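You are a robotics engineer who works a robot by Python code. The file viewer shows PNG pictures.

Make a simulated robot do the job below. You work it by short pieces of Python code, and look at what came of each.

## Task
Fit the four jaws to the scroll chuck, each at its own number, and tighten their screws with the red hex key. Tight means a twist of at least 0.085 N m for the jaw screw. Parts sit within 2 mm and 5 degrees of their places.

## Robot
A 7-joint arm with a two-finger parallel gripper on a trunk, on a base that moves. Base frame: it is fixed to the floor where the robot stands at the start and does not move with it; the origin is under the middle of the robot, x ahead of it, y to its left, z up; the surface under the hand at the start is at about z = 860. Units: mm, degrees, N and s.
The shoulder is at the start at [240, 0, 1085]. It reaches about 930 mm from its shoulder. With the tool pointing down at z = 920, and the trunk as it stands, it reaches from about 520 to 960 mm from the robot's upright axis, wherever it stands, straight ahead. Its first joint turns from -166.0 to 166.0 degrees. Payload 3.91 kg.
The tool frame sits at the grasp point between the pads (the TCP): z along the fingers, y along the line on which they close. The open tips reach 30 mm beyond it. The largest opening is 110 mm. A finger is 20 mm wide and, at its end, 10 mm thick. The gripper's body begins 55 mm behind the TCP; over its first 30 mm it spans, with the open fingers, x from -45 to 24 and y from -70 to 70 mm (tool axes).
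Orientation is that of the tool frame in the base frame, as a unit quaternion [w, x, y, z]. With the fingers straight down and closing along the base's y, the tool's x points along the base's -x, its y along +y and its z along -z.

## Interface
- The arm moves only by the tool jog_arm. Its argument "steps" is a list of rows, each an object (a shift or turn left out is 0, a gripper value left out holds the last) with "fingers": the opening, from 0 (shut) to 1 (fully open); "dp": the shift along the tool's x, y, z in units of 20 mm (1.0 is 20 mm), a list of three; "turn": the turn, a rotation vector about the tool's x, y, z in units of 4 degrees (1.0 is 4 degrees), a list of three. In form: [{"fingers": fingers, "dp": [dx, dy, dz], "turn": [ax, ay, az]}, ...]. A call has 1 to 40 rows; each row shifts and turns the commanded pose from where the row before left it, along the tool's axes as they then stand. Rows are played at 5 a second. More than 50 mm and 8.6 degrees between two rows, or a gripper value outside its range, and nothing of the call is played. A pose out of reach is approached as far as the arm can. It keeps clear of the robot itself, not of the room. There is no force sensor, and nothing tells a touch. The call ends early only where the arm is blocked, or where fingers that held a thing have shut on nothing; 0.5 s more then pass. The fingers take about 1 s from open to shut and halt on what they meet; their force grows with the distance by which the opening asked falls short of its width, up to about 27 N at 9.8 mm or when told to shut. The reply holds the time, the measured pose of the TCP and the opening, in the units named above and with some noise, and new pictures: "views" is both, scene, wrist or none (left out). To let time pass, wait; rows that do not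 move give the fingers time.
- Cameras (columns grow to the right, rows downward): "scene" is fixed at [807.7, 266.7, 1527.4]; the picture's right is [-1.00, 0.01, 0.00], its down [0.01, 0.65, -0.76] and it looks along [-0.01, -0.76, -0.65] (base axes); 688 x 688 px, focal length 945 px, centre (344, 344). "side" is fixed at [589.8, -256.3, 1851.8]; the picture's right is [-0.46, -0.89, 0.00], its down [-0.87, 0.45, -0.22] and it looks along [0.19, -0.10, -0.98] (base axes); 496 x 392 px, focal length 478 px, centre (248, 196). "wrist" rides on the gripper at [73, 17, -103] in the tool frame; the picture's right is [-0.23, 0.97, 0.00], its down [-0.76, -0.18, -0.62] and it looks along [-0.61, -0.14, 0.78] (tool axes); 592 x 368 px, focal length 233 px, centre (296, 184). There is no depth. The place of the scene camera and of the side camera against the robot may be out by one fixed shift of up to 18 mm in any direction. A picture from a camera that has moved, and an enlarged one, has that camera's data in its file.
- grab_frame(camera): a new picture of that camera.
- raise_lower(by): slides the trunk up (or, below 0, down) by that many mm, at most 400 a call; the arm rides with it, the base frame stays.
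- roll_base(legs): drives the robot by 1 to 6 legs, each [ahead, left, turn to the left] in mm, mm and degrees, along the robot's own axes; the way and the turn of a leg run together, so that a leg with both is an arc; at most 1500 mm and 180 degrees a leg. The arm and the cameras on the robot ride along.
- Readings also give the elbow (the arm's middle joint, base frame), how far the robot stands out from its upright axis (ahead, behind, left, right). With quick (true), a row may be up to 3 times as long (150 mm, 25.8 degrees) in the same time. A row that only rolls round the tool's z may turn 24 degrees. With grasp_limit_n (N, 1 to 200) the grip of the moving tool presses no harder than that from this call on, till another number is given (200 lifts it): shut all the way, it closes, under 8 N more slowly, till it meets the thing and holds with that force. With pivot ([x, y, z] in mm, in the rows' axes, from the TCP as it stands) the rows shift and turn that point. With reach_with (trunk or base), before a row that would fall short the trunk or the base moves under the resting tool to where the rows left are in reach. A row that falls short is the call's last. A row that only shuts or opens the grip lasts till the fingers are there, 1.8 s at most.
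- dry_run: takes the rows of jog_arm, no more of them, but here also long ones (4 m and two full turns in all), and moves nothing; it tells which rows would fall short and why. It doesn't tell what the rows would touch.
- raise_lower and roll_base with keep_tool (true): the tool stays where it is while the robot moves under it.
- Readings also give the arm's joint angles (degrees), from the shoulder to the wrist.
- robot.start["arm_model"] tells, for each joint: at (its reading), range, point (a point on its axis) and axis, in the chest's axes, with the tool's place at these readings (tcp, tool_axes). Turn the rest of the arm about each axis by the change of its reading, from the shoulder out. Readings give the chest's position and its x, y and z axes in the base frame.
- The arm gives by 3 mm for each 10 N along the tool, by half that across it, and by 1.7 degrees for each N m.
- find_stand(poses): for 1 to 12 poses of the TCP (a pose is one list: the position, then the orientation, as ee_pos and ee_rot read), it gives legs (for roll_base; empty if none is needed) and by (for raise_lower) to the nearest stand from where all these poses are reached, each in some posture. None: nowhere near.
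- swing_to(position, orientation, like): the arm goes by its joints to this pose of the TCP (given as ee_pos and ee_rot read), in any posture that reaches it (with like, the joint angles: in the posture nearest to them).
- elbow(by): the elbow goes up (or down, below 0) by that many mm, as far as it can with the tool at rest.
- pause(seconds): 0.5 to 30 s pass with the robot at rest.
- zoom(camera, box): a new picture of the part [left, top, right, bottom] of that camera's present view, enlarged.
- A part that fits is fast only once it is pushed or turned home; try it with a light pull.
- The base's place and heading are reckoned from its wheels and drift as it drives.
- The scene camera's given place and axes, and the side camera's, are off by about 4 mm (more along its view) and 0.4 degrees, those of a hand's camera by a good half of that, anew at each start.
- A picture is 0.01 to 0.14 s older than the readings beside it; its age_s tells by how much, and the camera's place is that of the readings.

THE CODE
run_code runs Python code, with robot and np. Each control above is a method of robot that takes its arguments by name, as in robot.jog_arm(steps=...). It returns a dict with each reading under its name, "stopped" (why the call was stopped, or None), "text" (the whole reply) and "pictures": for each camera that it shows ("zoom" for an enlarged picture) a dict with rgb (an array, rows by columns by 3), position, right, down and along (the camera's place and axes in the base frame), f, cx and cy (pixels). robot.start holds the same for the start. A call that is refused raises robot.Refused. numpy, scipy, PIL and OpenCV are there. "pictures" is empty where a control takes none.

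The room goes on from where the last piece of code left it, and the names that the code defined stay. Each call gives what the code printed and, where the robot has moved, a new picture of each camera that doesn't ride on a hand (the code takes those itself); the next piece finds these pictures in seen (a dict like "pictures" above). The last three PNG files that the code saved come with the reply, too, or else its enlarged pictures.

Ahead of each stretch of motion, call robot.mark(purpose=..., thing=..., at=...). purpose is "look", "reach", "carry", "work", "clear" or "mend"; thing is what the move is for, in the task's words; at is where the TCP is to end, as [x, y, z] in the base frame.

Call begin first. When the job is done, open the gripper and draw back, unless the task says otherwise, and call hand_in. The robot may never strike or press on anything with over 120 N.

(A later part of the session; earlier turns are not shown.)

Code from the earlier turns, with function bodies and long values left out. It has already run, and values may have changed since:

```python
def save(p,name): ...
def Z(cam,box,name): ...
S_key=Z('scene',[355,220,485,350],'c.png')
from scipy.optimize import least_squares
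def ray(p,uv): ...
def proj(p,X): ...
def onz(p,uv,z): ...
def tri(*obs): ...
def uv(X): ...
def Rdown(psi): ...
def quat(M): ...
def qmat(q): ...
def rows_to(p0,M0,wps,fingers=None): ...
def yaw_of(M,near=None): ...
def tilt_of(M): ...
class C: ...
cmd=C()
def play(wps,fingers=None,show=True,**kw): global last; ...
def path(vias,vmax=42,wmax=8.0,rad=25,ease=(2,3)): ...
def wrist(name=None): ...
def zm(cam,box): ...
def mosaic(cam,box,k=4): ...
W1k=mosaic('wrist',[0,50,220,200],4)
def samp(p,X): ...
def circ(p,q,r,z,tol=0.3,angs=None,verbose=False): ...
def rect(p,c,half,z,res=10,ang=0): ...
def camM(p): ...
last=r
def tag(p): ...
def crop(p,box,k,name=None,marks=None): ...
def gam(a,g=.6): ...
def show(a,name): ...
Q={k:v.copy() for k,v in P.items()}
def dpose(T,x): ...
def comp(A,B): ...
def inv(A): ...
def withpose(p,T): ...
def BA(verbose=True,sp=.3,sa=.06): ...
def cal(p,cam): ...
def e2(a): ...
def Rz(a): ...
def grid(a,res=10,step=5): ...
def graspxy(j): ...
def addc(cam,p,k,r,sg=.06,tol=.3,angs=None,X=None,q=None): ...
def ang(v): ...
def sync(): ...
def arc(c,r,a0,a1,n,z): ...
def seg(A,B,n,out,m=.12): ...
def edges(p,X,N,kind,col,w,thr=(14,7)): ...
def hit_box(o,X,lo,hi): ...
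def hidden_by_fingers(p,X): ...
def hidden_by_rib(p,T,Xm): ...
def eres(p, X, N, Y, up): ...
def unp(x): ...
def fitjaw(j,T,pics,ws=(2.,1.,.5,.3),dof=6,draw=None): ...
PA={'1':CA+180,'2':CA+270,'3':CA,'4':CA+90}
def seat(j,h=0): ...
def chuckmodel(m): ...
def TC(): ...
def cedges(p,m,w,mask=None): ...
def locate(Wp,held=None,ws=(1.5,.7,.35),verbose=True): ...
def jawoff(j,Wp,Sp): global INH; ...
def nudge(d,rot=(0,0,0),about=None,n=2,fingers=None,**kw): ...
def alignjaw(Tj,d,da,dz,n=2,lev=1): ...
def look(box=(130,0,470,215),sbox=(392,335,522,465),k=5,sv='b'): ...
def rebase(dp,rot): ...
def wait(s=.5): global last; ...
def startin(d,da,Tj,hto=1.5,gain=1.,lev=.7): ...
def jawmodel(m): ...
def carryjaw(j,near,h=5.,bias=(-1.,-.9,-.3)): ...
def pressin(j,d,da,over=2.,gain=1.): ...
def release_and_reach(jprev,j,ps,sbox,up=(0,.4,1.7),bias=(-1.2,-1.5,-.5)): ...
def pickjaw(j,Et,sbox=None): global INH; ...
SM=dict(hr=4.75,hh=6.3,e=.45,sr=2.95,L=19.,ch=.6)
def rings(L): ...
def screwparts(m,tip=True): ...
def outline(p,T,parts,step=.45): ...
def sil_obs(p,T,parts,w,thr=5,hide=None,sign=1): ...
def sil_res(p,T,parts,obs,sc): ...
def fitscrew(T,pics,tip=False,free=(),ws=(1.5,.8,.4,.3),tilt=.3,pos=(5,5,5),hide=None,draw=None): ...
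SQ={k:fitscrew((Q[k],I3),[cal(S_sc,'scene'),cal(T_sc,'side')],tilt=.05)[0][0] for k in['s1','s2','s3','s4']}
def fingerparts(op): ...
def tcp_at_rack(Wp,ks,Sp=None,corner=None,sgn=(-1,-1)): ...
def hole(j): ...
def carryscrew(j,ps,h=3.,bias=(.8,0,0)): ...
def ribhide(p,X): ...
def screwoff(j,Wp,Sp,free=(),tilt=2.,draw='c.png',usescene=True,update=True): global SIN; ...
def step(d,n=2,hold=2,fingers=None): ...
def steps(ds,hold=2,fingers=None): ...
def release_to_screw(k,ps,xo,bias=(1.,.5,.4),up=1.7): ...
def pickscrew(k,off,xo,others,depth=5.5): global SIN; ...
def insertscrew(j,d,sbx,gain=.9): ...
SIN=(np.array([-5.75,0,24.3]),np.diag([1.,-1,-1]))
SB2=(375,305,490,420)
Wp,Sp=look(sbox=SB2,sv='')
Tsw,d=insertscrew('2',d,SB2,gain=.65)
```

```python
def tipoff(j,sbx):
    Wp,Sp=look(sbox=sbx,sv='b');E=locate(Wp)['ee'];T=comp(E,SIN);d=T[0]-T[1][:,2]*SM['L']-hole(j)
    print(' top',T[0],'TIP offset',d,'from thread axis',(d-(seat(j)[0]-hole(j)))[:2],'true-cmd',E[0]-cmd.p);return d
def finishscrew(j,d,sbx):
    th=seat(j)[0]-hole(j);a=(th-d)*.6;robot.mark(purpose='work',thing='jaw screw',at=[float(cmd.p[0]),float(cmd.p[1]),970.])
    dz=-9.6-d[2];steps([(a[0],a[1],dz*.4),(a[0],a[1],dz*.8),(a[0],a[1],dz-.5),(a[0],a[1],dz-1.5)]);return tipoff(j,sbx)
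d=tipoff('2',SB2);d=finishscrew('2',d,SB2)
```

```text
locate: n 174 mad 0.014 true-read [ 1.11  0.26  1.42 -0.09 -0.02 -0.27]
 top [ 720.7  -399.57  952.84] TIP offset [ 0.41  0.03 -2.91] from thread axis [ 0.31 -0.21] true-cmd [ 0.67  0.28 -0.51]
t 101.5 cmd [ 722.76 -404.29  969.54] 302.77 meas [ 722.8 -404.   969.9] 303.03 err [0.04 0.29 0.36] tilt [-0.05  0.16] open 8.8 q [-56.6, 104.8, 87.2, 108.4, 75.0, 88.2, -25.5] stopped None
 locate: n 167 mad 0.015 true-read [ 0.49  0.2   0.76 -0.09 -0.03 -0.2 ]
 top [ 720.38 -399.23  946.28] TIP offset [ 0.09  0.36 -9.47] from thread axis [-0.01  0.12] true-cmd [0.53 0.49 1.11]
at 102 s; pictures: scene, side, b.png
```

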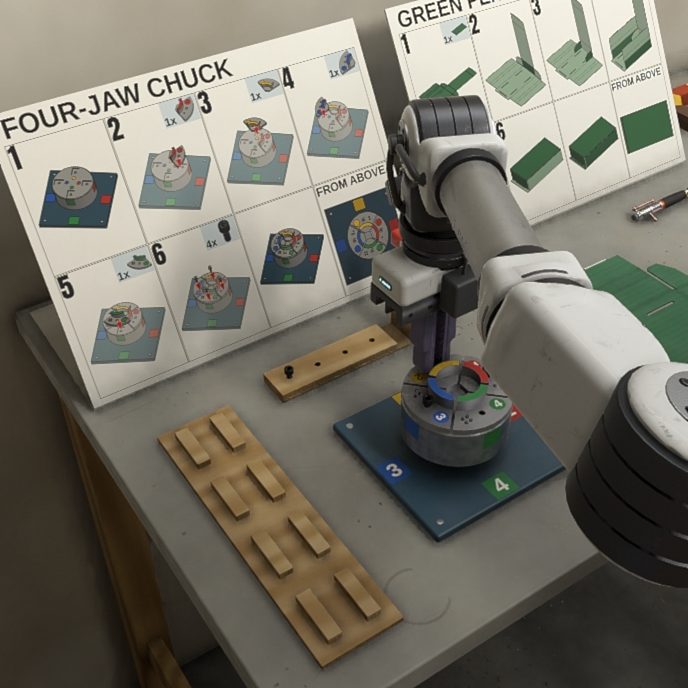

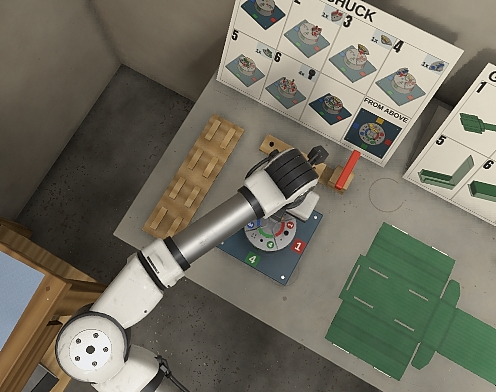

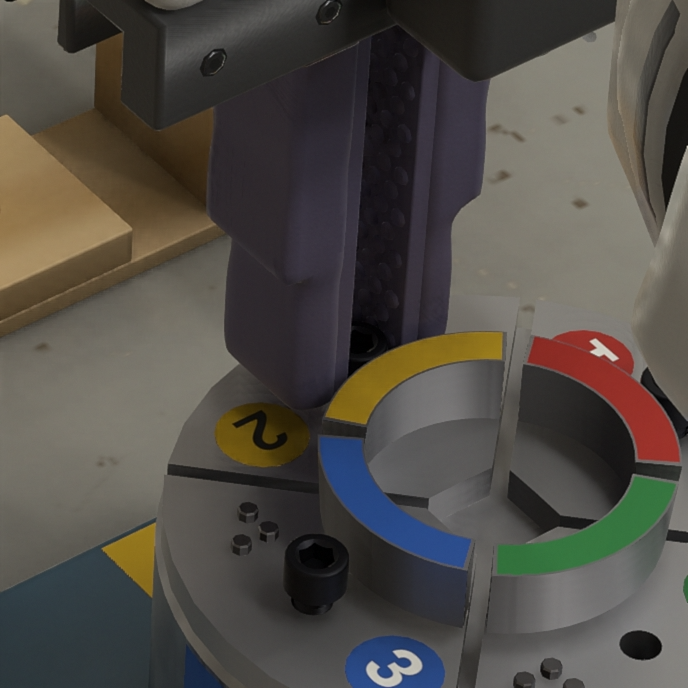

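```python
Wp,Sp,sb=release_to_screw('s1',PA['2'],5.3,bias=(.4,1.3,.3),up=1.6)
```

```text
t 102.6 cmd [ 722.76 -404.29  971.14] 302.77 meas [ 723.8 -405.   970.7] 303.03 err [ 1.04 -0.71 -0.44] tilt [-0.05  0.16] open 18.6 q [-56.5, 104.9, 87.1, 108.2, 74.9, 88.3, -25.3] stopped None
11
t 105.5 cmd [ 858.3  -459.06  918.  ] 302.77 meas [ 858.9 -458.6  917.1] 303.03 err [ 0.6   0.46 -0.9 ] tilt [-0.05  0.16] open 18.6 q [-40.0, 98.4, 95.2, 74.5, 80.6, 87.5, -7.5] stopped None
at 106 s; pictures: scene, side, a.png, b.png
```

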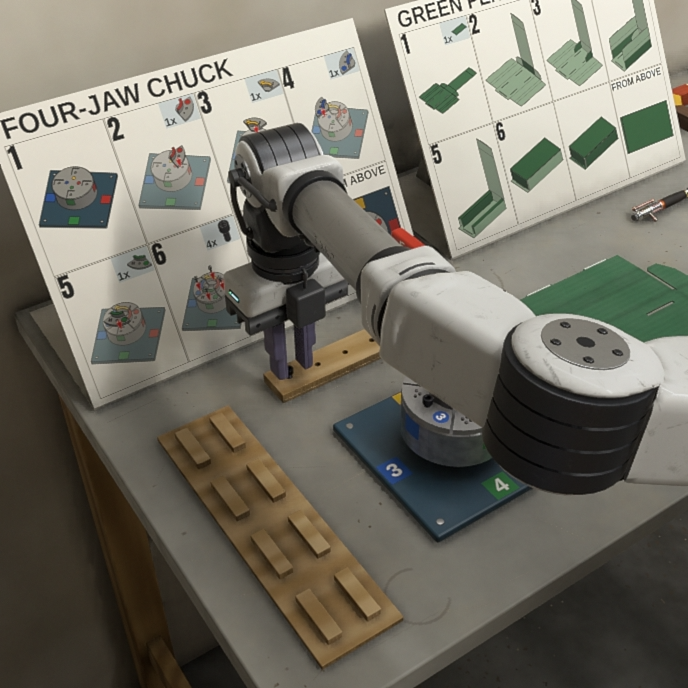

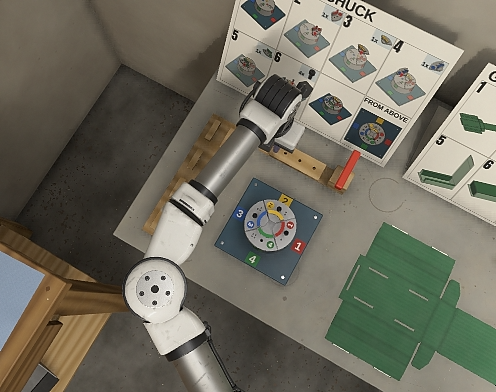

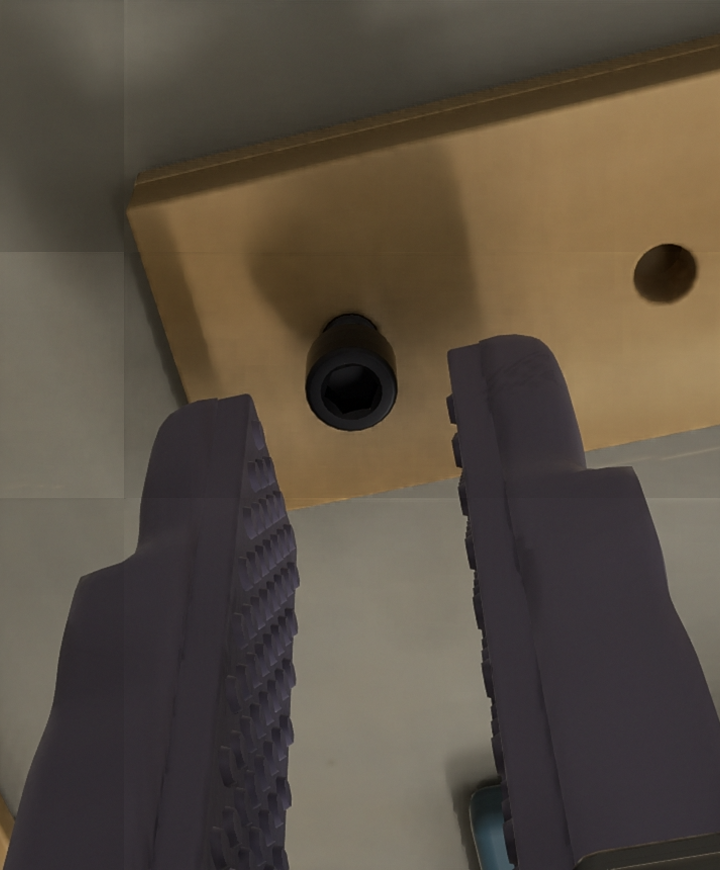

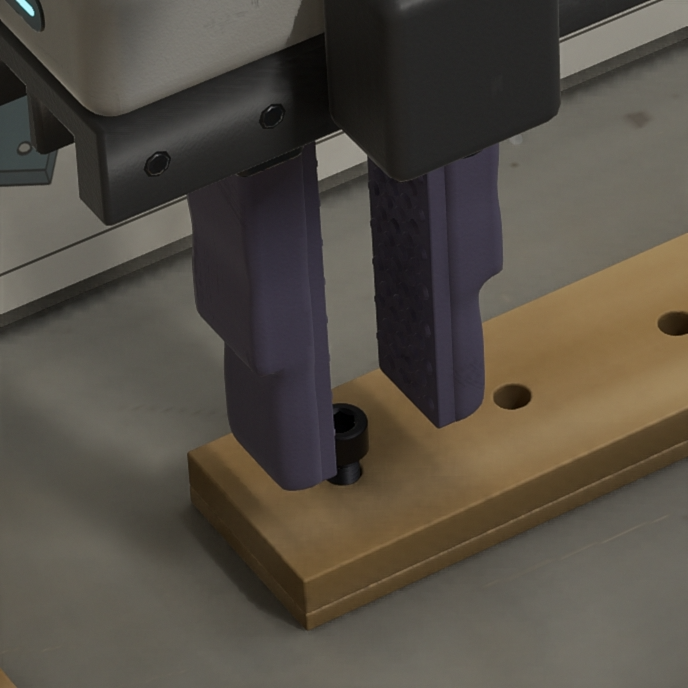

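```python
Et=tcp_at_rack(Wp,['s1'],Sp,(440,429),sgn=(-1,1))
off=(Et[0]-cmd.p)*.7+.3*np.array([.4,1.2,.3])
assert np.linalg.norm(off)<3.5
Wp,Sp=pickscrew('s1',off,5.3,[])
```

```text
screw top [ 862.14 -463.51  884.48] tilt [-0.01  0.  ] {} n [63] mad 0.013
 true tcp [ 858.15 -457.94  918.37] -cmd [-0.15  1.11  0.37] screw in tool [ 5.53 -0.51 33.89] cost 1.5
 move [ 0.38  0.16 -9.38]
t 106.6 cmd [ 858.68 -458.89  908.62] 302.77 meas [ 860.  -459.7  908.4] 303.03 err [ 1.32 -0.81 -0.22] tilt [-0.05  0.16] open 18.6 q [-39.9, 97.6, 95.8, 74.4, 81.1, 86.8, -7.4] stopped None
 screw top [ 861.79 -463.81  884.48] tilt [-0.    0.01] {} n [67] mad 0.018
 true tcp [ 859.26 -458.05  909.16] -cmd [0.57 0.84 0.54] screw in tool [ 4.82  0.35 24.68] cost 1.0
t 107.4 cmd [ 858.68 -458.89  908.62] 302.77 meas [ 860.  -459.7  908.4] 303.03 err [ 1.32 -0.81 -0.22] tilt [-0.05  0.16] open 9.2 q [-39.9, 97.6, 95.8, 74.4, 81.1, 86.8, -7.4] stopped None
 in hand [ 4.82  0.   24.68]
at 107 s; pictures: scene, side, n.png, a.png, b.png
```

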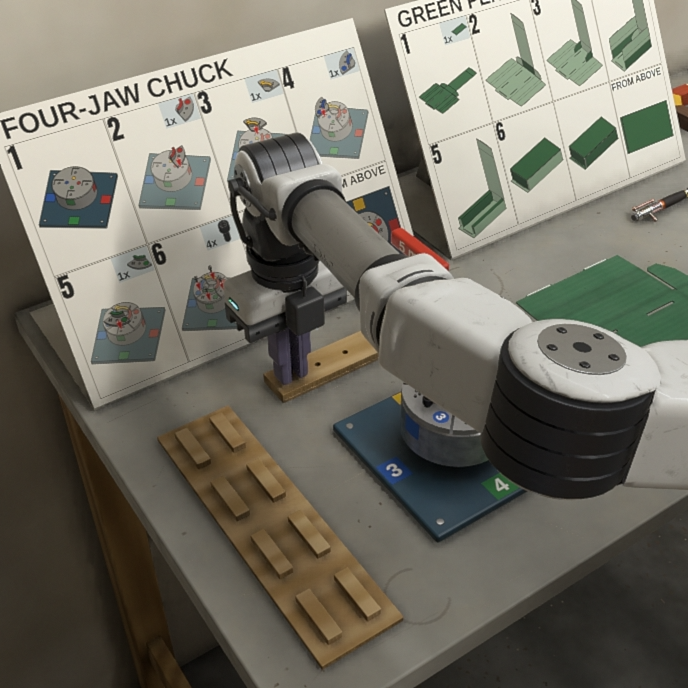

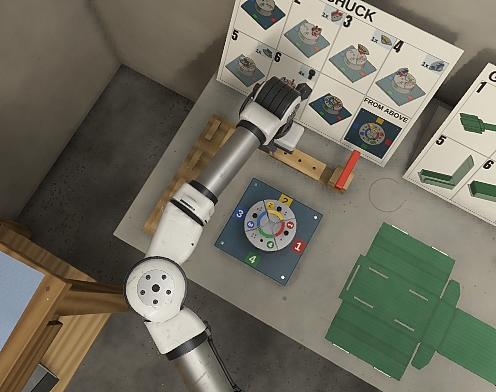

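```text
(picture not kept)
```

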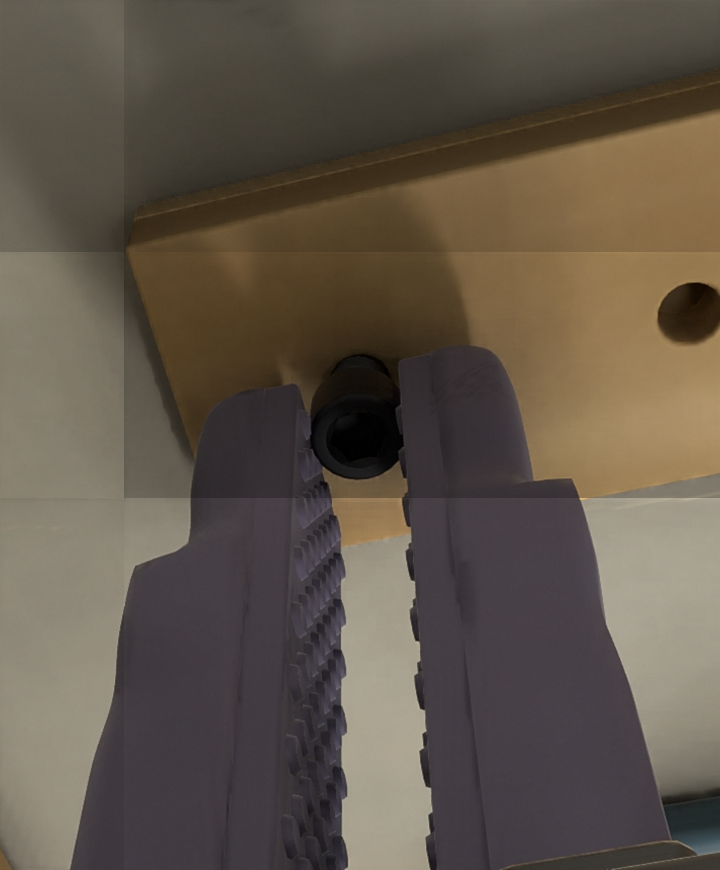

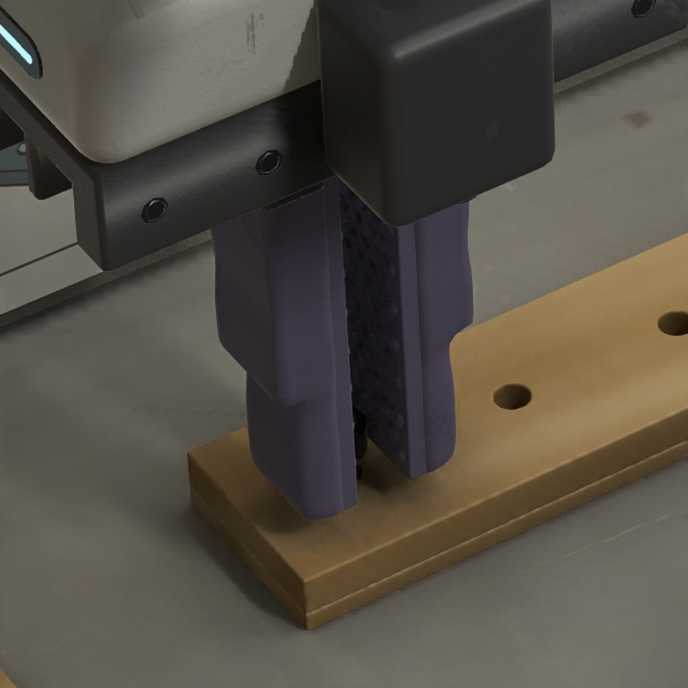

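```python
Et=tcp_at_rack(Wp,['s1'],Sp,(412,480),sgn=(-1,1));t=Et[1].T@(SQ['s1']-Et[0]);SIN=(np.array([t[0],0,t[2]]),np.diag([1.,-1,-1]))
carryscrew('4',PA['2'],h=2.4,bias=(.3,.2,-.3))
SB4=(420,345,535,460)
Wp,Sp=look(sbox=SB4,sv='');Tsw,d,m=screwoff('4',Wp,Sp,tilt=.6)
```

```text
screw top [ 862.11 -463.59  884.48] tilt [-0.  0.] {} n [23] mad 0.006
 true tcp [ 858.91 -458.17  908.97] -cmd [0.23 0.73 0.35] screw in tool [ 4.91 -0.01 24.48] cost 0.9
15
t 111.1 cmd [ 679.61 -336.61  982.95] 302.77 meas [ 679.1 -337.9  982.3] 303.03 err [-0.51 -1.29 -0.65] tilt [-0.05  0.16] open 9.1 q [-69.5, 105.6, 82.1, 121.7, 72.6, 88.6, -26.6] stopped None
 locate: n 409 mad 0.014 true-read [ 0.24  1.22  0.95 -0.12 -0.02 -0.21]
 screw top [ 682.18 -341.18  959.53] tilt [0.23 0.23] {} n [24, 0] mad 0.01
 in hand [ 5.34  0.05 23.72] axis [-0.11 -0.32] was [ 4.91  0.   24.48] [0. 0.]
 TIP offset from jaw hole [-0.46 -0.72  3.76] tilt [0.23 0.23] | true-cmd [-0.27 -0.07  0.3 ]
at 111 s; pictures: scene, side, n.png, c.png
```

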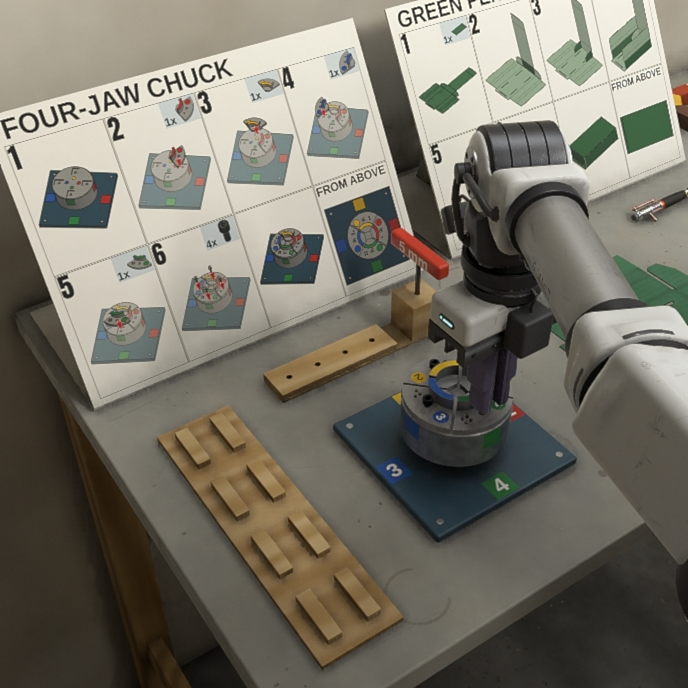

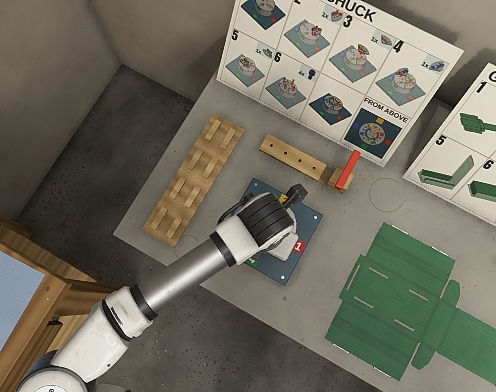

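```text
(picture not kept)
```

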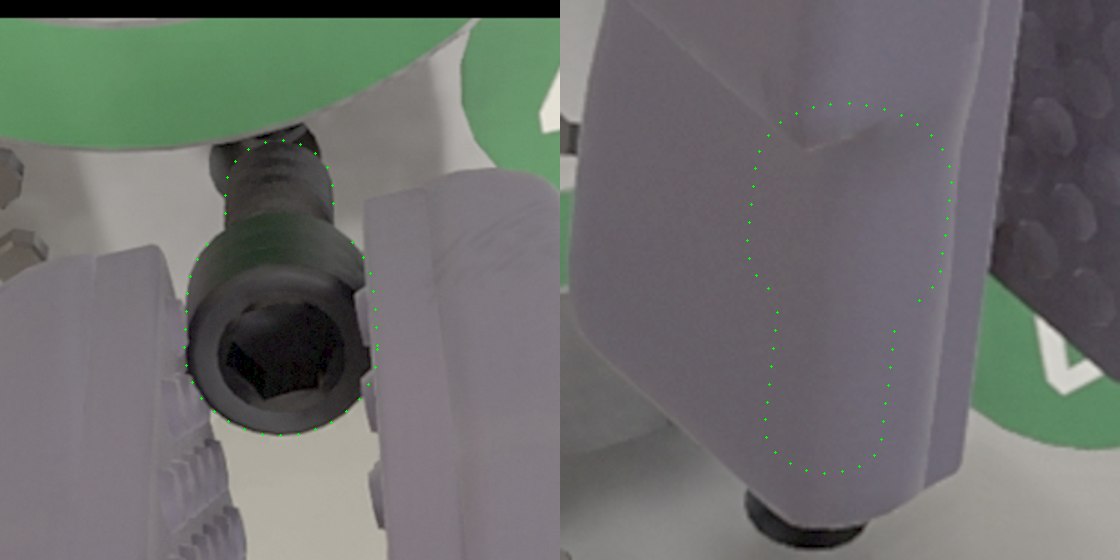

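```python
SIN=(np.array([4.92,-.02,24.5]),np.diag([1.,-1,-1]))
steps([(.3,.05,-1.5),(.3,.05,-3)])
d=tipoff('4',SB4)
```

```text
t 112.0 cmd [ 679.91 -336.56  979.95] 302.77 meas [ 680.6 -336.6  980.3] 303.03 err [ 0.69 -0.04  0.35] tilt [-0.05  0.16] open 9.1 q [-69.4, 105.4, 82.5, 121.6, 72.9, 88.4, -26.5] stopped None
 locate: n 412 mad 0.013 true-read [-0.17 -0.09  0.61 -0.13 -0.02 -0.19]
 top [ 683.1 -340.8  956.4] TIP offset [ 0.53 -0.25  0.64] from thread axis [ 0.4  -0.04] true-cmd [ 0.53 -0.13  0.96]
at 112 s; pictures: scene, side, b.png
```

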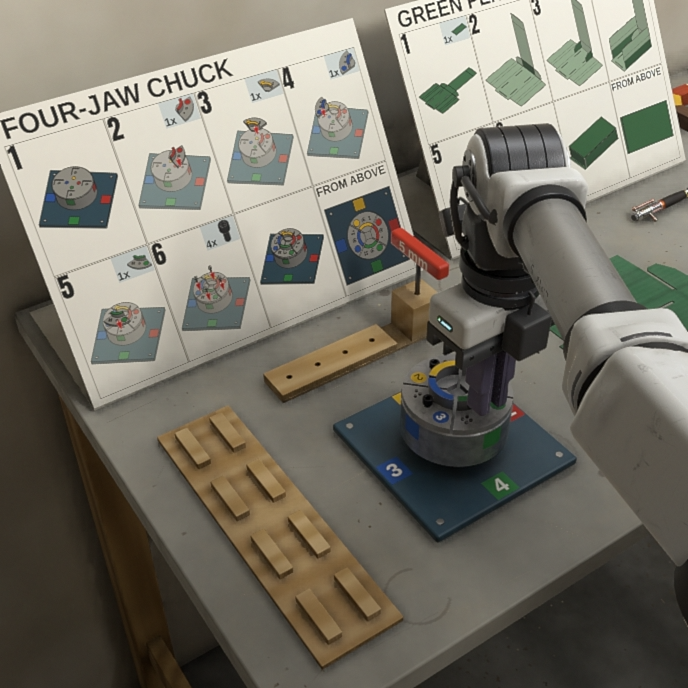

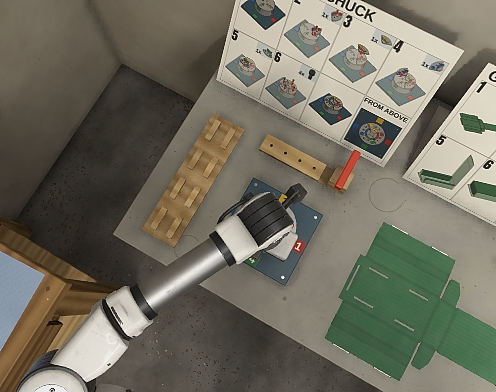

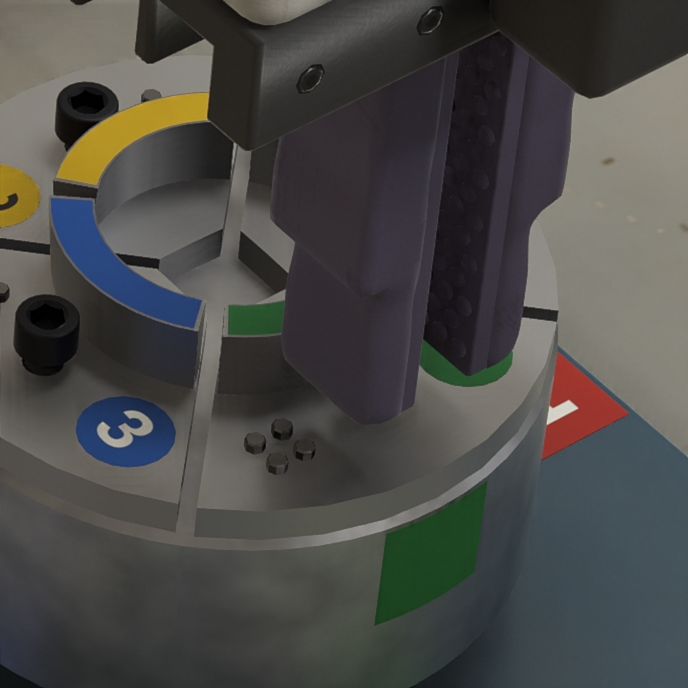

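```python
steps([(-.3,.08,-.3),(-.3,.08,-1.6),(-.3,.08,-3.5)],hold=1)
d=tipoff('4',SB4)
if d[2]<-2: d=finishscrew('4',d,SB4)
Sk=zm('scene',[362,215,477,330]);Tk=zm('side',[305,140,388,206])
show(gam(crop(Sk,(270,240,400,500),3),.55),'a.png');save(Tk,'c.png')
```

```text
t 112.9 cmd [ 679.61 -336.48  976.45] 302.77 meas [ 679.9 -336.8  978.1] 303.03 err [ 0.29 -0.32  1.65] tilt [-0.05  0.16] open 9.1 q [-69.4, 105.2, 82.9, 121.8, 73.3, 88.1, -26.6] stopped None
 locate: n 408 mad 0.013 true-read [ 0.56  0.07 -0.89 -0.13 -0.01 -0.2 ]
 top [ 683.13 -340.84  952.71] TIP offset [ 0.56 -0.3  -3.06] from thread axis [ 0.43 -0.08] true-cmd [ 0.86 -0.25  0.76]
t 114.2 cmd [ 679.35 -336.43  968.41] 302.77 meas [ 679.  -336.8  971. ] 303.03 err [-0.35 -0.37  2.59] tilt [0.01 0.26] open 9.1 q [-69.3, 104.8, 83.7, 122.2, 74.2, 87.5, -26.8] stopped None
 locate: n 404 mad 0.013 true-read [ 1.    0.21 -0.29 -0.22 -0.02 -0.2 ]
 top [ 682.69 -340.7   946.21] TIP offset [ 0.14 -0.15 -9.56] from thread axis [0.01 0.06] true-cmd [ 0.65 -0.16  2.29]
at 114 s; pictures: scene, side, b.png, a.png, c.png
```

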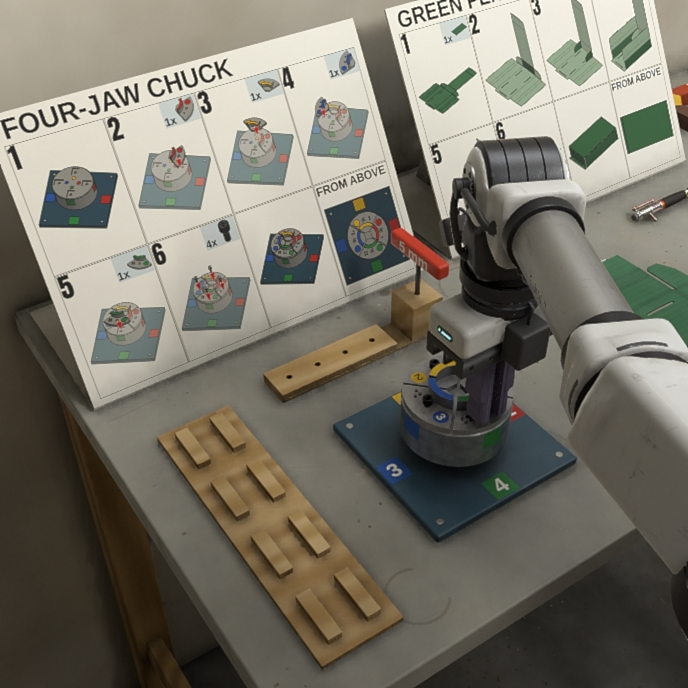

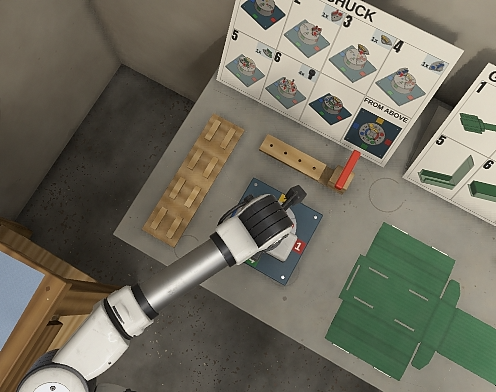

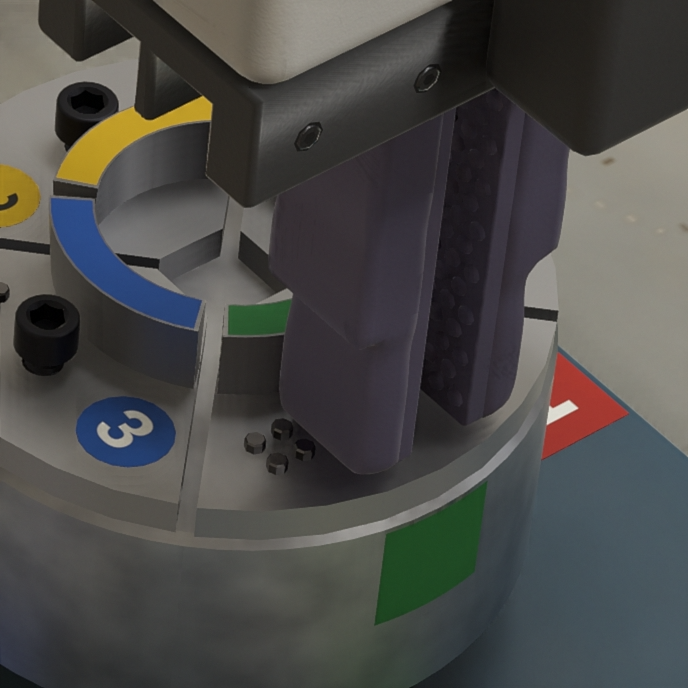

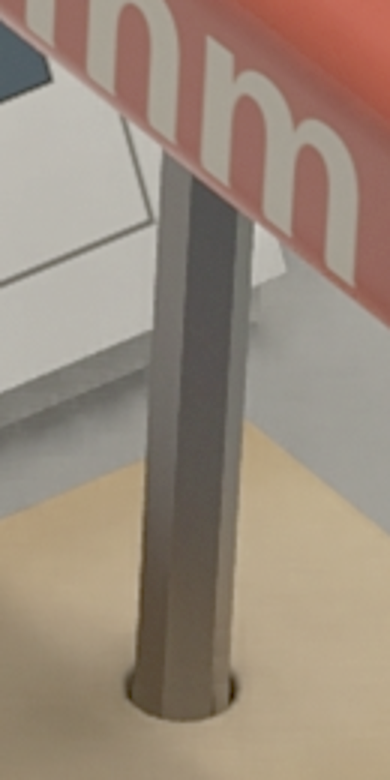

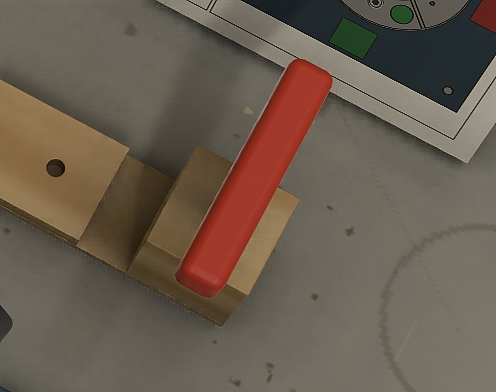

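```python
_sp=np.array([[np.cos(e)*np.cos(a),np.cos(e)*np.sin(a),np.sin(e)] for e in np.radians(np.arange(0,91,15)) for a in np.radians(np.arange(0,91,15))])
def rbox(a,b,c,r): return np.vstack([(np.array([a-r,b-r,c-r])+r*_sp)*[i,j,k] for i in(1,-1) for j in(1,-1) for k in(1,-1)])
def redpic(p):
    a=np.asarray(p['rgb']).astype(np.float32);g=200-(a[...,0]-a[...,1]);o=dict(p);o['rgb']=np.stack([g,g,g],-1);return o
KM=dict(a=42.,b=8.,c=9.,r=4.)
def fithandle(T,pics,free=(),ws=(3,1.5,.7,.4),prior=(20,20,20,20,20,20),verbose=True):
    m=dict(KM);Tp=T;x=np.r_[np.zeros(6),[m[k] for k in free]];pics=[redpic(p) for p in pics]
    for w in ws:
        D=[(p,*sil_obs(p,T,[rbox(**m)],w,thr=6)) for p in pics]
        def res(x):
            U=dpose(Tp,x[:6]);pp=[rbox(**{**m,**dict(zip(free,x[6:]))})]
            return np.concatenate([sil_res(p,U,pp,o,sc) for p,o,sc in D]+[x[:6]/prior*.05])
        s=least_squares(res,x,loss='cauchy',f_scale=w/4);x=s.x;T=dpose(Tp,x[:6]);m.update(zip(free,x[6:]))
    if verbose: print(' handle',T[0],'yaw',round(yaw_of(T[1])%360,2),'tilt',tilt_of(T[1]),{k:round(float(m[k]),2) for k in free},'n',[len(d[1]) for d in D],'mad',round(float(np.median(abs(s.fun))),3))
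    return T,m
pk=cal(W1k,'wrist');pk.pop('ee')
TK,m=fithandle((np.array([723.5,-551,963.]),Rz(302.8)),[cal(Sk,'scene'),cal(Tk,'side'),pk],free=('a','b','c','r'));KM.update(m)
pc=cal(Sk,'scene');zb=Q['blkFL'][2]
q,rr=circ(pc,(270+182/3,240+690/3),3.3,zb,tol=.15,angs=np.arange(-20,200,5));KH=onz(pc,q,zb);print('stand hole',KH,rr,(Q['blkFR']+Q['blkBL'])/2)
print('block base',onz(cal(S_key,'scene'),(303,641),865),Q['blkFL'])
```

```text
handle [ 723.37 -551.6   962.76] yaw 302.66 tilt [ 0.31 -0.09] {'a': 41.74, 'b': 7.49, 'c': 8.55, 'r': 2.61} n [386, 428, 277] mad 0.061
stand hole [ 723.53 -550.72  910.62] 3.4391665705127603 [ 723.46 -550.99  910.  ]
block base [ 729.01 -524.68  865.  ] [ 729.04 -523.62  910.62]
at 114 s; pictures: none, as the robot has not moved
```

```python
robot.mark(purpose='clear',thing='jaw screw',at=[float(cmd.p[0]),float(cmd.p[1]),1000])
p=cmd.p+[0,0,1.5];play([(p,cmd.psi,cmd.M)]*2,fingers=[None,19/110])
g=np.array([723.45,-551.2,968.]);ps=302.7
robot.mark(purpose='reach',thing='red hex key',at=g.tolist());g=g-[.5,1.,.3];c=cmd.p.copy()
w=path([(c[0],c[1],1026,cmd.psi),(g[0],g[1],1026,ps),(*g,ps)],rad=22,vmax=36,ease=(2,5));w=w+[w[-1]]*3
play(w,fingers=[None]*3+[34/110]*(len(w)-3))
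Wp,Sp=look(box=(150,0,450,230),sbox=(350,200,490,340),k=4,sv='ab')
Tt=zm('side',[228,192,311,258]);save(Tt,'c.png')
```

```text
t 115.1 cmd [ 679.35 -336.43  969.91] 302.77 meas [ 679.  -336.8  971. ] 303.03 err [-0.35 -0.37  1.09] tilt [-0.05  0.16] open 19.0 q [-69.4, 104.8, 83.7, 122.2, 74.1, 87.5, -26.8] stopped None
t 118.4 cmd [ 722.95 -552.2   967.7 ] 302.7 meas [ 723.4 -550.2  968.5] 303.13 err [0.45 2.   0.8 ] tilt [0.05 0.1 ] open 33.9 q [-32.7, 105.2, 92.9, 88.7, 74.7, 87.7, -28.9] stopped None
at 118 s; pictures: scene, side, a.png, b.png, c.png
```

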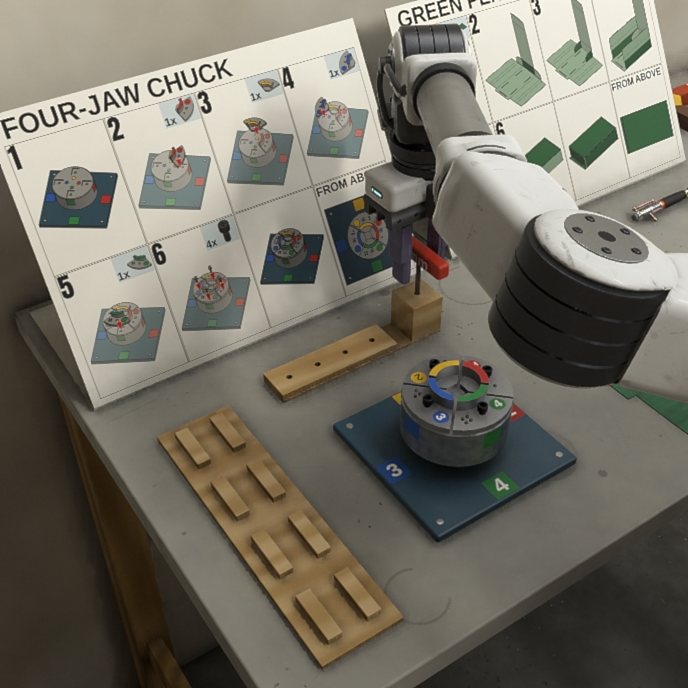

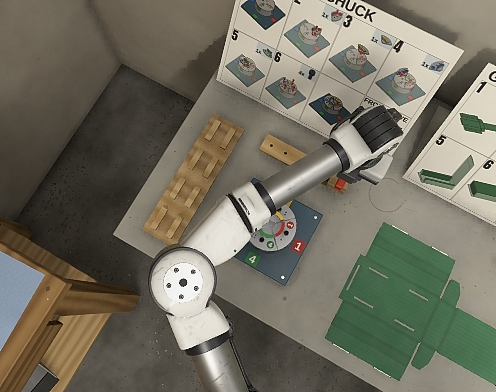

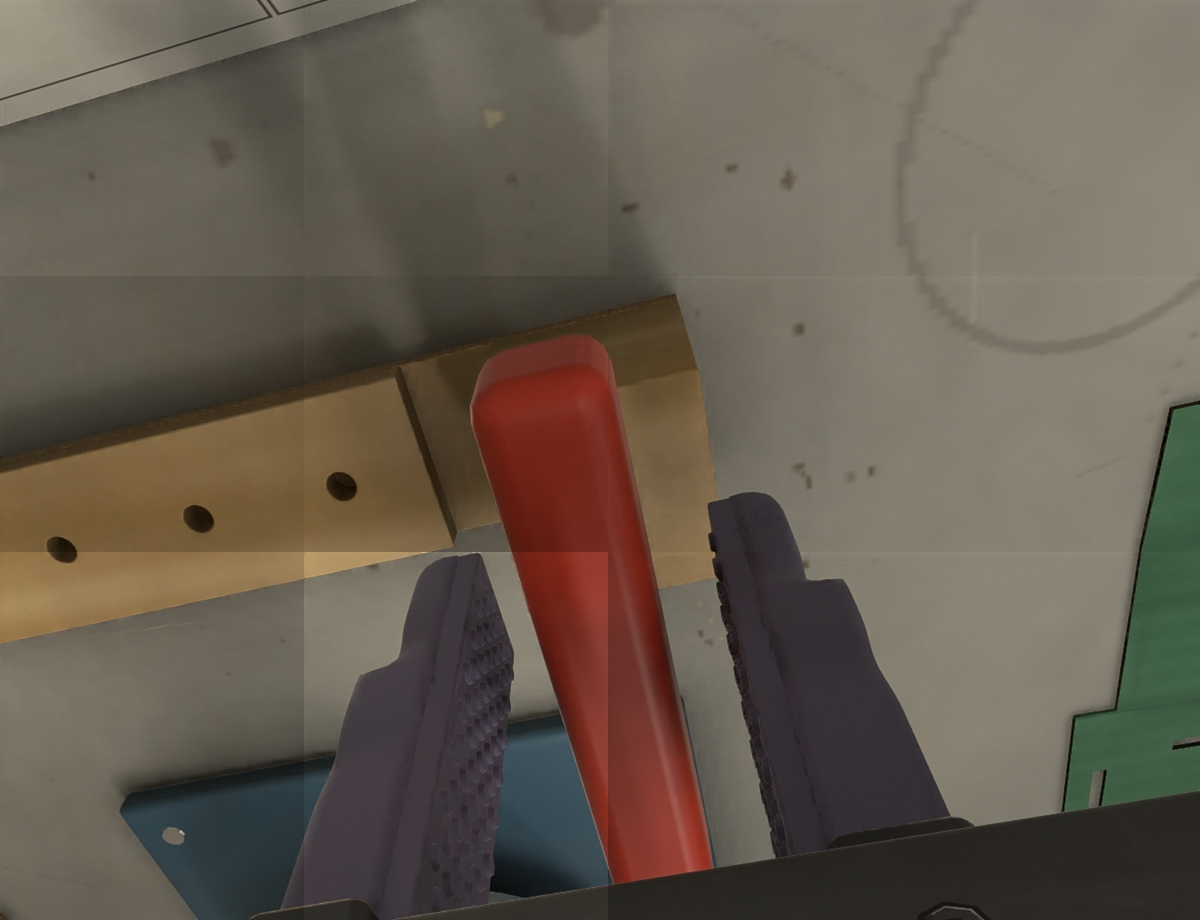

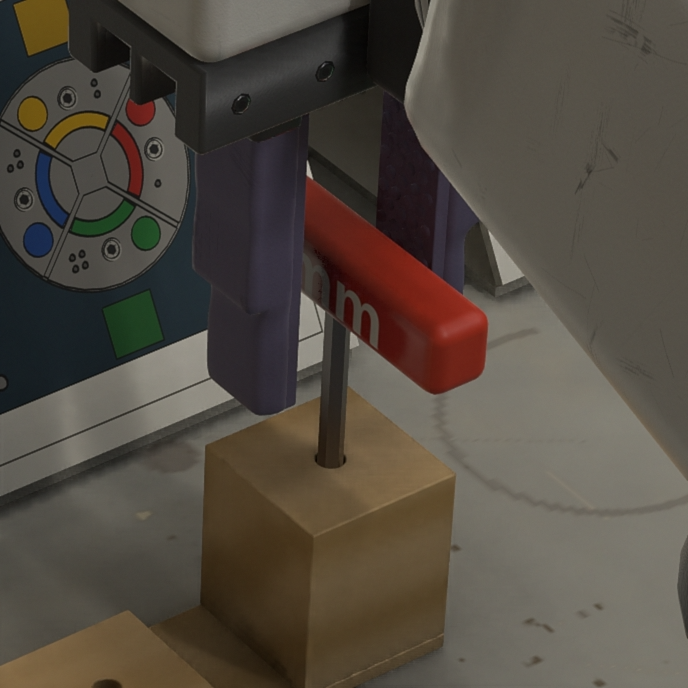

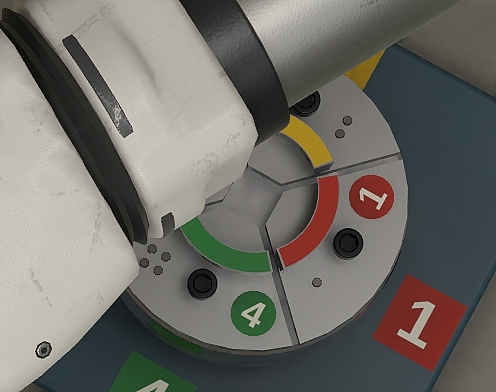

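```python
pw=cal(Wp,'wrist');pw.pop('ee')
Th,_=fithandle((TK[0],Rz(302.66)),[pw],prior=(20,20,20,.005,.005,20));E=Wp['ee'];print('handle in tool',E[1].T@(Th[0]-E[0]))
rays=[]
for k,q in(('s4',(341,486)),('s3',(198,518)),('s2',(62,549))):
    X=np.r_[SQ[k][:2],872.85];q,rr=circ(pw,q,3.2,872.85);rays.append((X,ray(pw,q)[1]))
dh=Th[0]-pw['position'];rays.append((np.array([723.45,-551.3,962.76]),dh/np.linalg.norm(dh)))
c,dv=ray(cal(Sp,'scene'),(295,407))
s=least_squares(lambda x:np.concatenate([np.cross(X-(pw['position']+x),d)/.3 for X,d in rays]+[np.cross(E[0]+x+E[1]@[-9.7,-(Wp['open']/2+.75),30]-c,dv)/.3]),np.zeros(3))
print('true tcp',E[0]+s.x,'-cmd',E[0]+s.x-cmd.p,s.cost,E[1].T@(rays[-1][0]-E[0]-s.x))
def socket_angle(p,top,draw=False):
    A=np.radians(np.arange(0,360,3));D=np.stack([np.cos(A),np.sin(A),0*A],1)
    I=np.mean([samp(p,top+r*D-[0,0,3.2-r]).mean(1) for r in(2.6,2.7,2.8)],0);I=np.log(I+5)
    c=np.mean(-(I-I.mean())*np.exp(6j*A));return np.degrees(np.angle(c))/6%60,abs(c)
SC=cal(zm('scene',(398,335,513,450)),'scene')
AX={j:np.r_[seat(j)[0][:2],946.12] for j in '1234'}
for j in '1234': print(j,socket_angle(SC,AX[j]))
show(gam(np.hstack([grid(rect(SC,AX[j],8,946.12,22,0),22,1) for j in '1234']),.45),'c.png')
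```

```text
handle [ 723.07 -552.16  966.2 ] yaw 302.95 tilt [ 0. -0.] {} n [357] mad 0.029
handle in tool [1.46 1.35 2.3 ]
true tcp [ 724.38 -550.74  968.52] -cmd [1.43 1.46 0.82] 4.61133107647763 [-0.03  1.1   5.75]
1 (np.float64(31.987074754771402), np.float64(0.163407818744031))
2 (np.float64(32.97866572217025), np.float64(0.11598893320729323))
3 (np.float64(30.380143672946463), np.float64(0.1059484514753082))
4 (np.float64(29.92227158565188), np.float64(0.1429064987229177))
at 118 s; pictures: c.png
```

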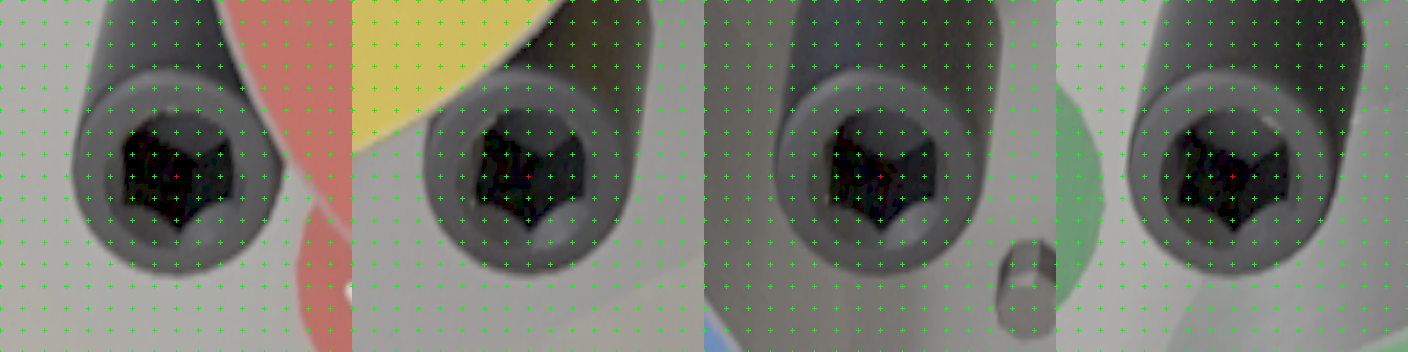

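```python
p=cmd.p+cmd.M@[0,.8,0];play([(p,cmd.psi,cmd.M)]*3,fingers=[None,0,None])
Wk0,Sk0=look(box=(230,50,370,230),sbox=(350,200,490,340),k=6,sv='')
KEY_CMD=cmd.p.copy()
robot.mark(purpose='carry',thing='red hex key',at=[float(AX['3'][0]),float(AX['3'][1]),1048])
c=cmd.p.copy();w=path([(c[0],c[1],c[2]+100,cmd.psi)],vmax=22,ease=(3,3));play(w+[w[-1]]*2)
Wk1,Sk1=look(box=(230,50,370,230),sbox=(360,170,475,285),k=6,sv='ab')
```

```text
t 119.5 cmd [ 722.28 -552.63  967.7 ] 302.7 meas [ 723.  -553.3  967.7] 303.13 err [ 0.72 -0.67  0.  ] tilt [0.05 0.1 ] open 15.5 q [-32.5, 105.2, 92.9, 88.5, 74.8, 87.7, -28.9] stopped None
t 121.8 cmd [ 722.28 -552.63 1067.7 ] 302.7 meas [ 720.8 -552.2 1067.2] 303.13 err [-1.48  0.43 -0.5 ] tilt [0.05 0.1 ] open 15.5 q [-31.6, 112.1, 86.9, 82.7, 68.4, 95.8, -26.4] stopped None
at 122 s; pictures: scene, side, n.png, a.png, b.png
```

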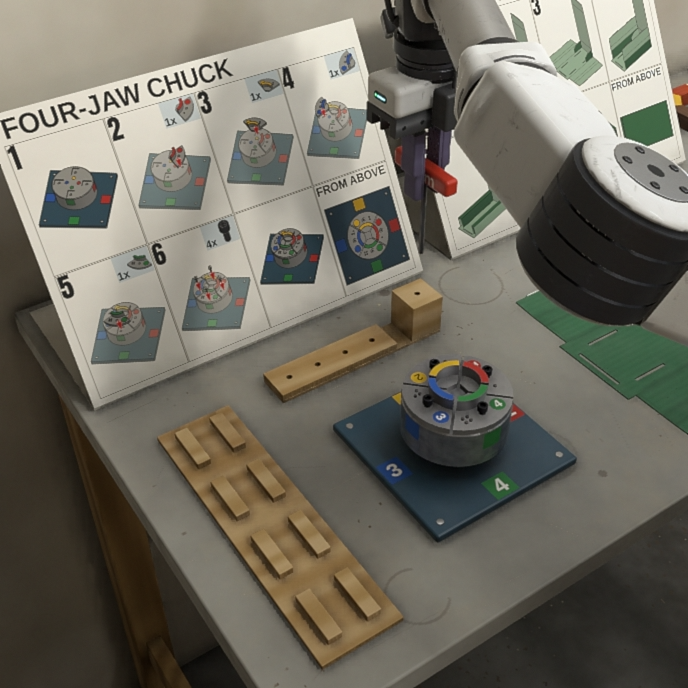

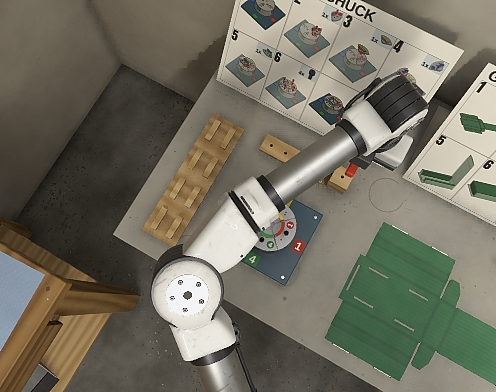

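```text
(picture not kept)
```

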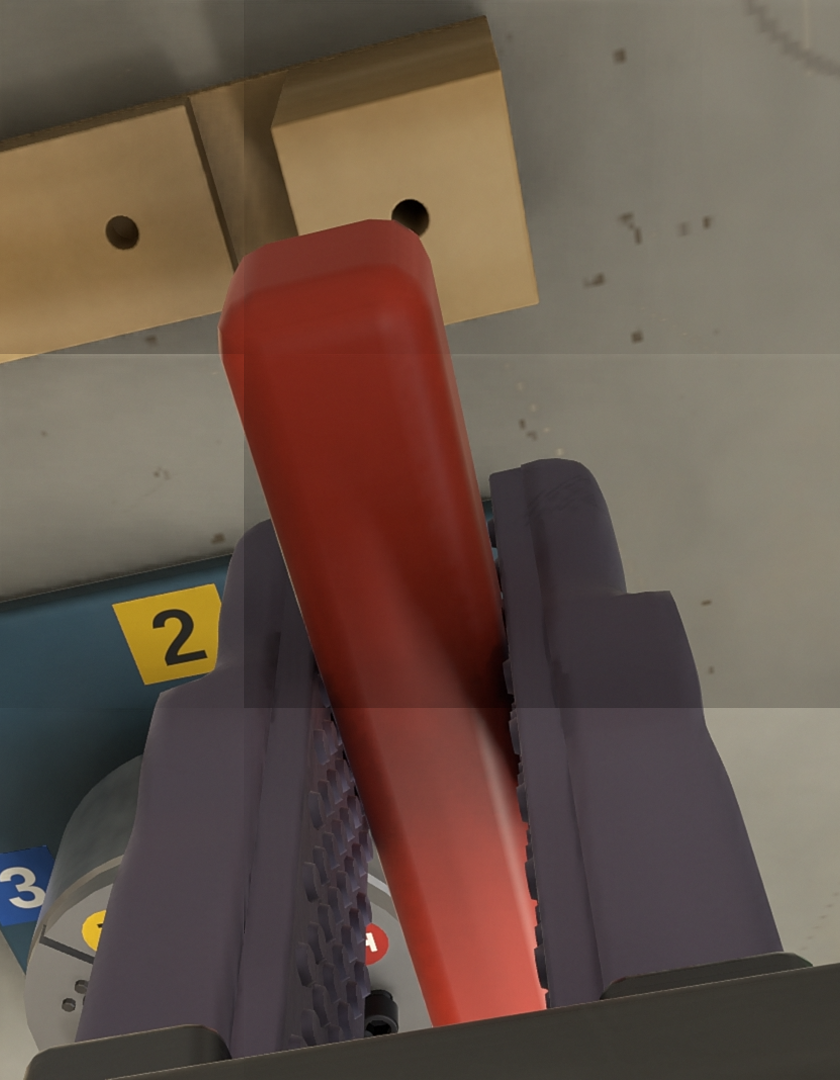

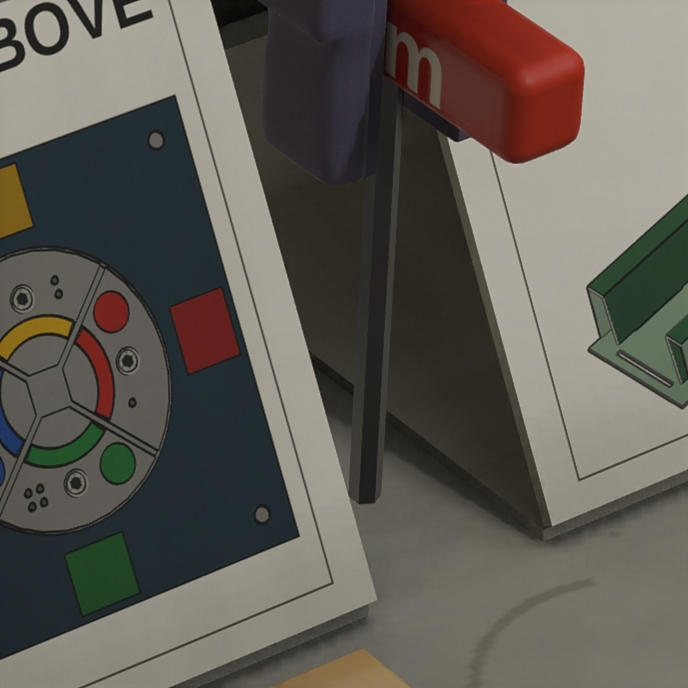

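```python
o,dv=ray(cal(Sk1,'scene'),(367,504));X=o+dv*((-551.3+2.5)-o[1])/dv[1];print('tip',X,'below TCP',1068.3-X[2])
LT=1068.3-X[2]
tgt=AX['3']+[0,0,LT+5]-[.3,.3,.3];c=cmd.p.copy()
w=path([((c[0]+tgt[0])/2,(c[1]+tgt[1])/2,tgt[2]+20,350),(tgt[0],tgt[1],tgt[2]+20,392),(*tgt,392)],rad=18,vmax=30,ease=(2,5))
print(robot.dry_run(steps=rows_to(cmd.p,cmd.M,[(a,Rdown(b)) for a,b in w]))['text'])
play(w+[w[-1]]*3);print(last['text'])
Wp,Sp=look(box=(130,0,470,230),sbox=(372,310,487,425),sv='ab')
```

```text
tip [ 721.67 -548.8   963.68] below TCP 104.61743642723786
every row is in reach
t 125.7 cmd [ 730.55 -351.47 1055.44] 392.0 meas [ 730.7 -351.4 1054.1] 391.94 err [ 0.15  0.07 -1.34] tilt [ 0.03 -0.11] open 15.5 q [-65.0, 110.2, 78.3, 107.1, 67.0, 94.6, -107.6] stopped None
time: 125.7
ee_pos: [730.7, -351.4, 1054.1]
ee_rot: [0.001, 0.961, 0.275, 0.0]
opening: 15.5
joint angles: [-65.0, 110.2, 78.3, 107.1, 67.0, 94.6, -107.6]
elbow: [610.7, -10.0, 1217.1]
joints allow a turn about the tool's z of: [280.0, -70.0]
trunk travel left (down, up): [-600.0, 82.0]
robot x, y, heading: [108.9, -51.2, -30.5]
stands out: [763.0, 340.0, 364.0, 340.0]
chest position: [228.6, -122.6, 1086.1]
chest axes: [[0.8609, -0.5087, 0.0], [0.5087, 0.8609, 0.0], [0.0, 0.0, 1.0]]
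at 126 s; pictures: scene, side, a.png, b.png
```

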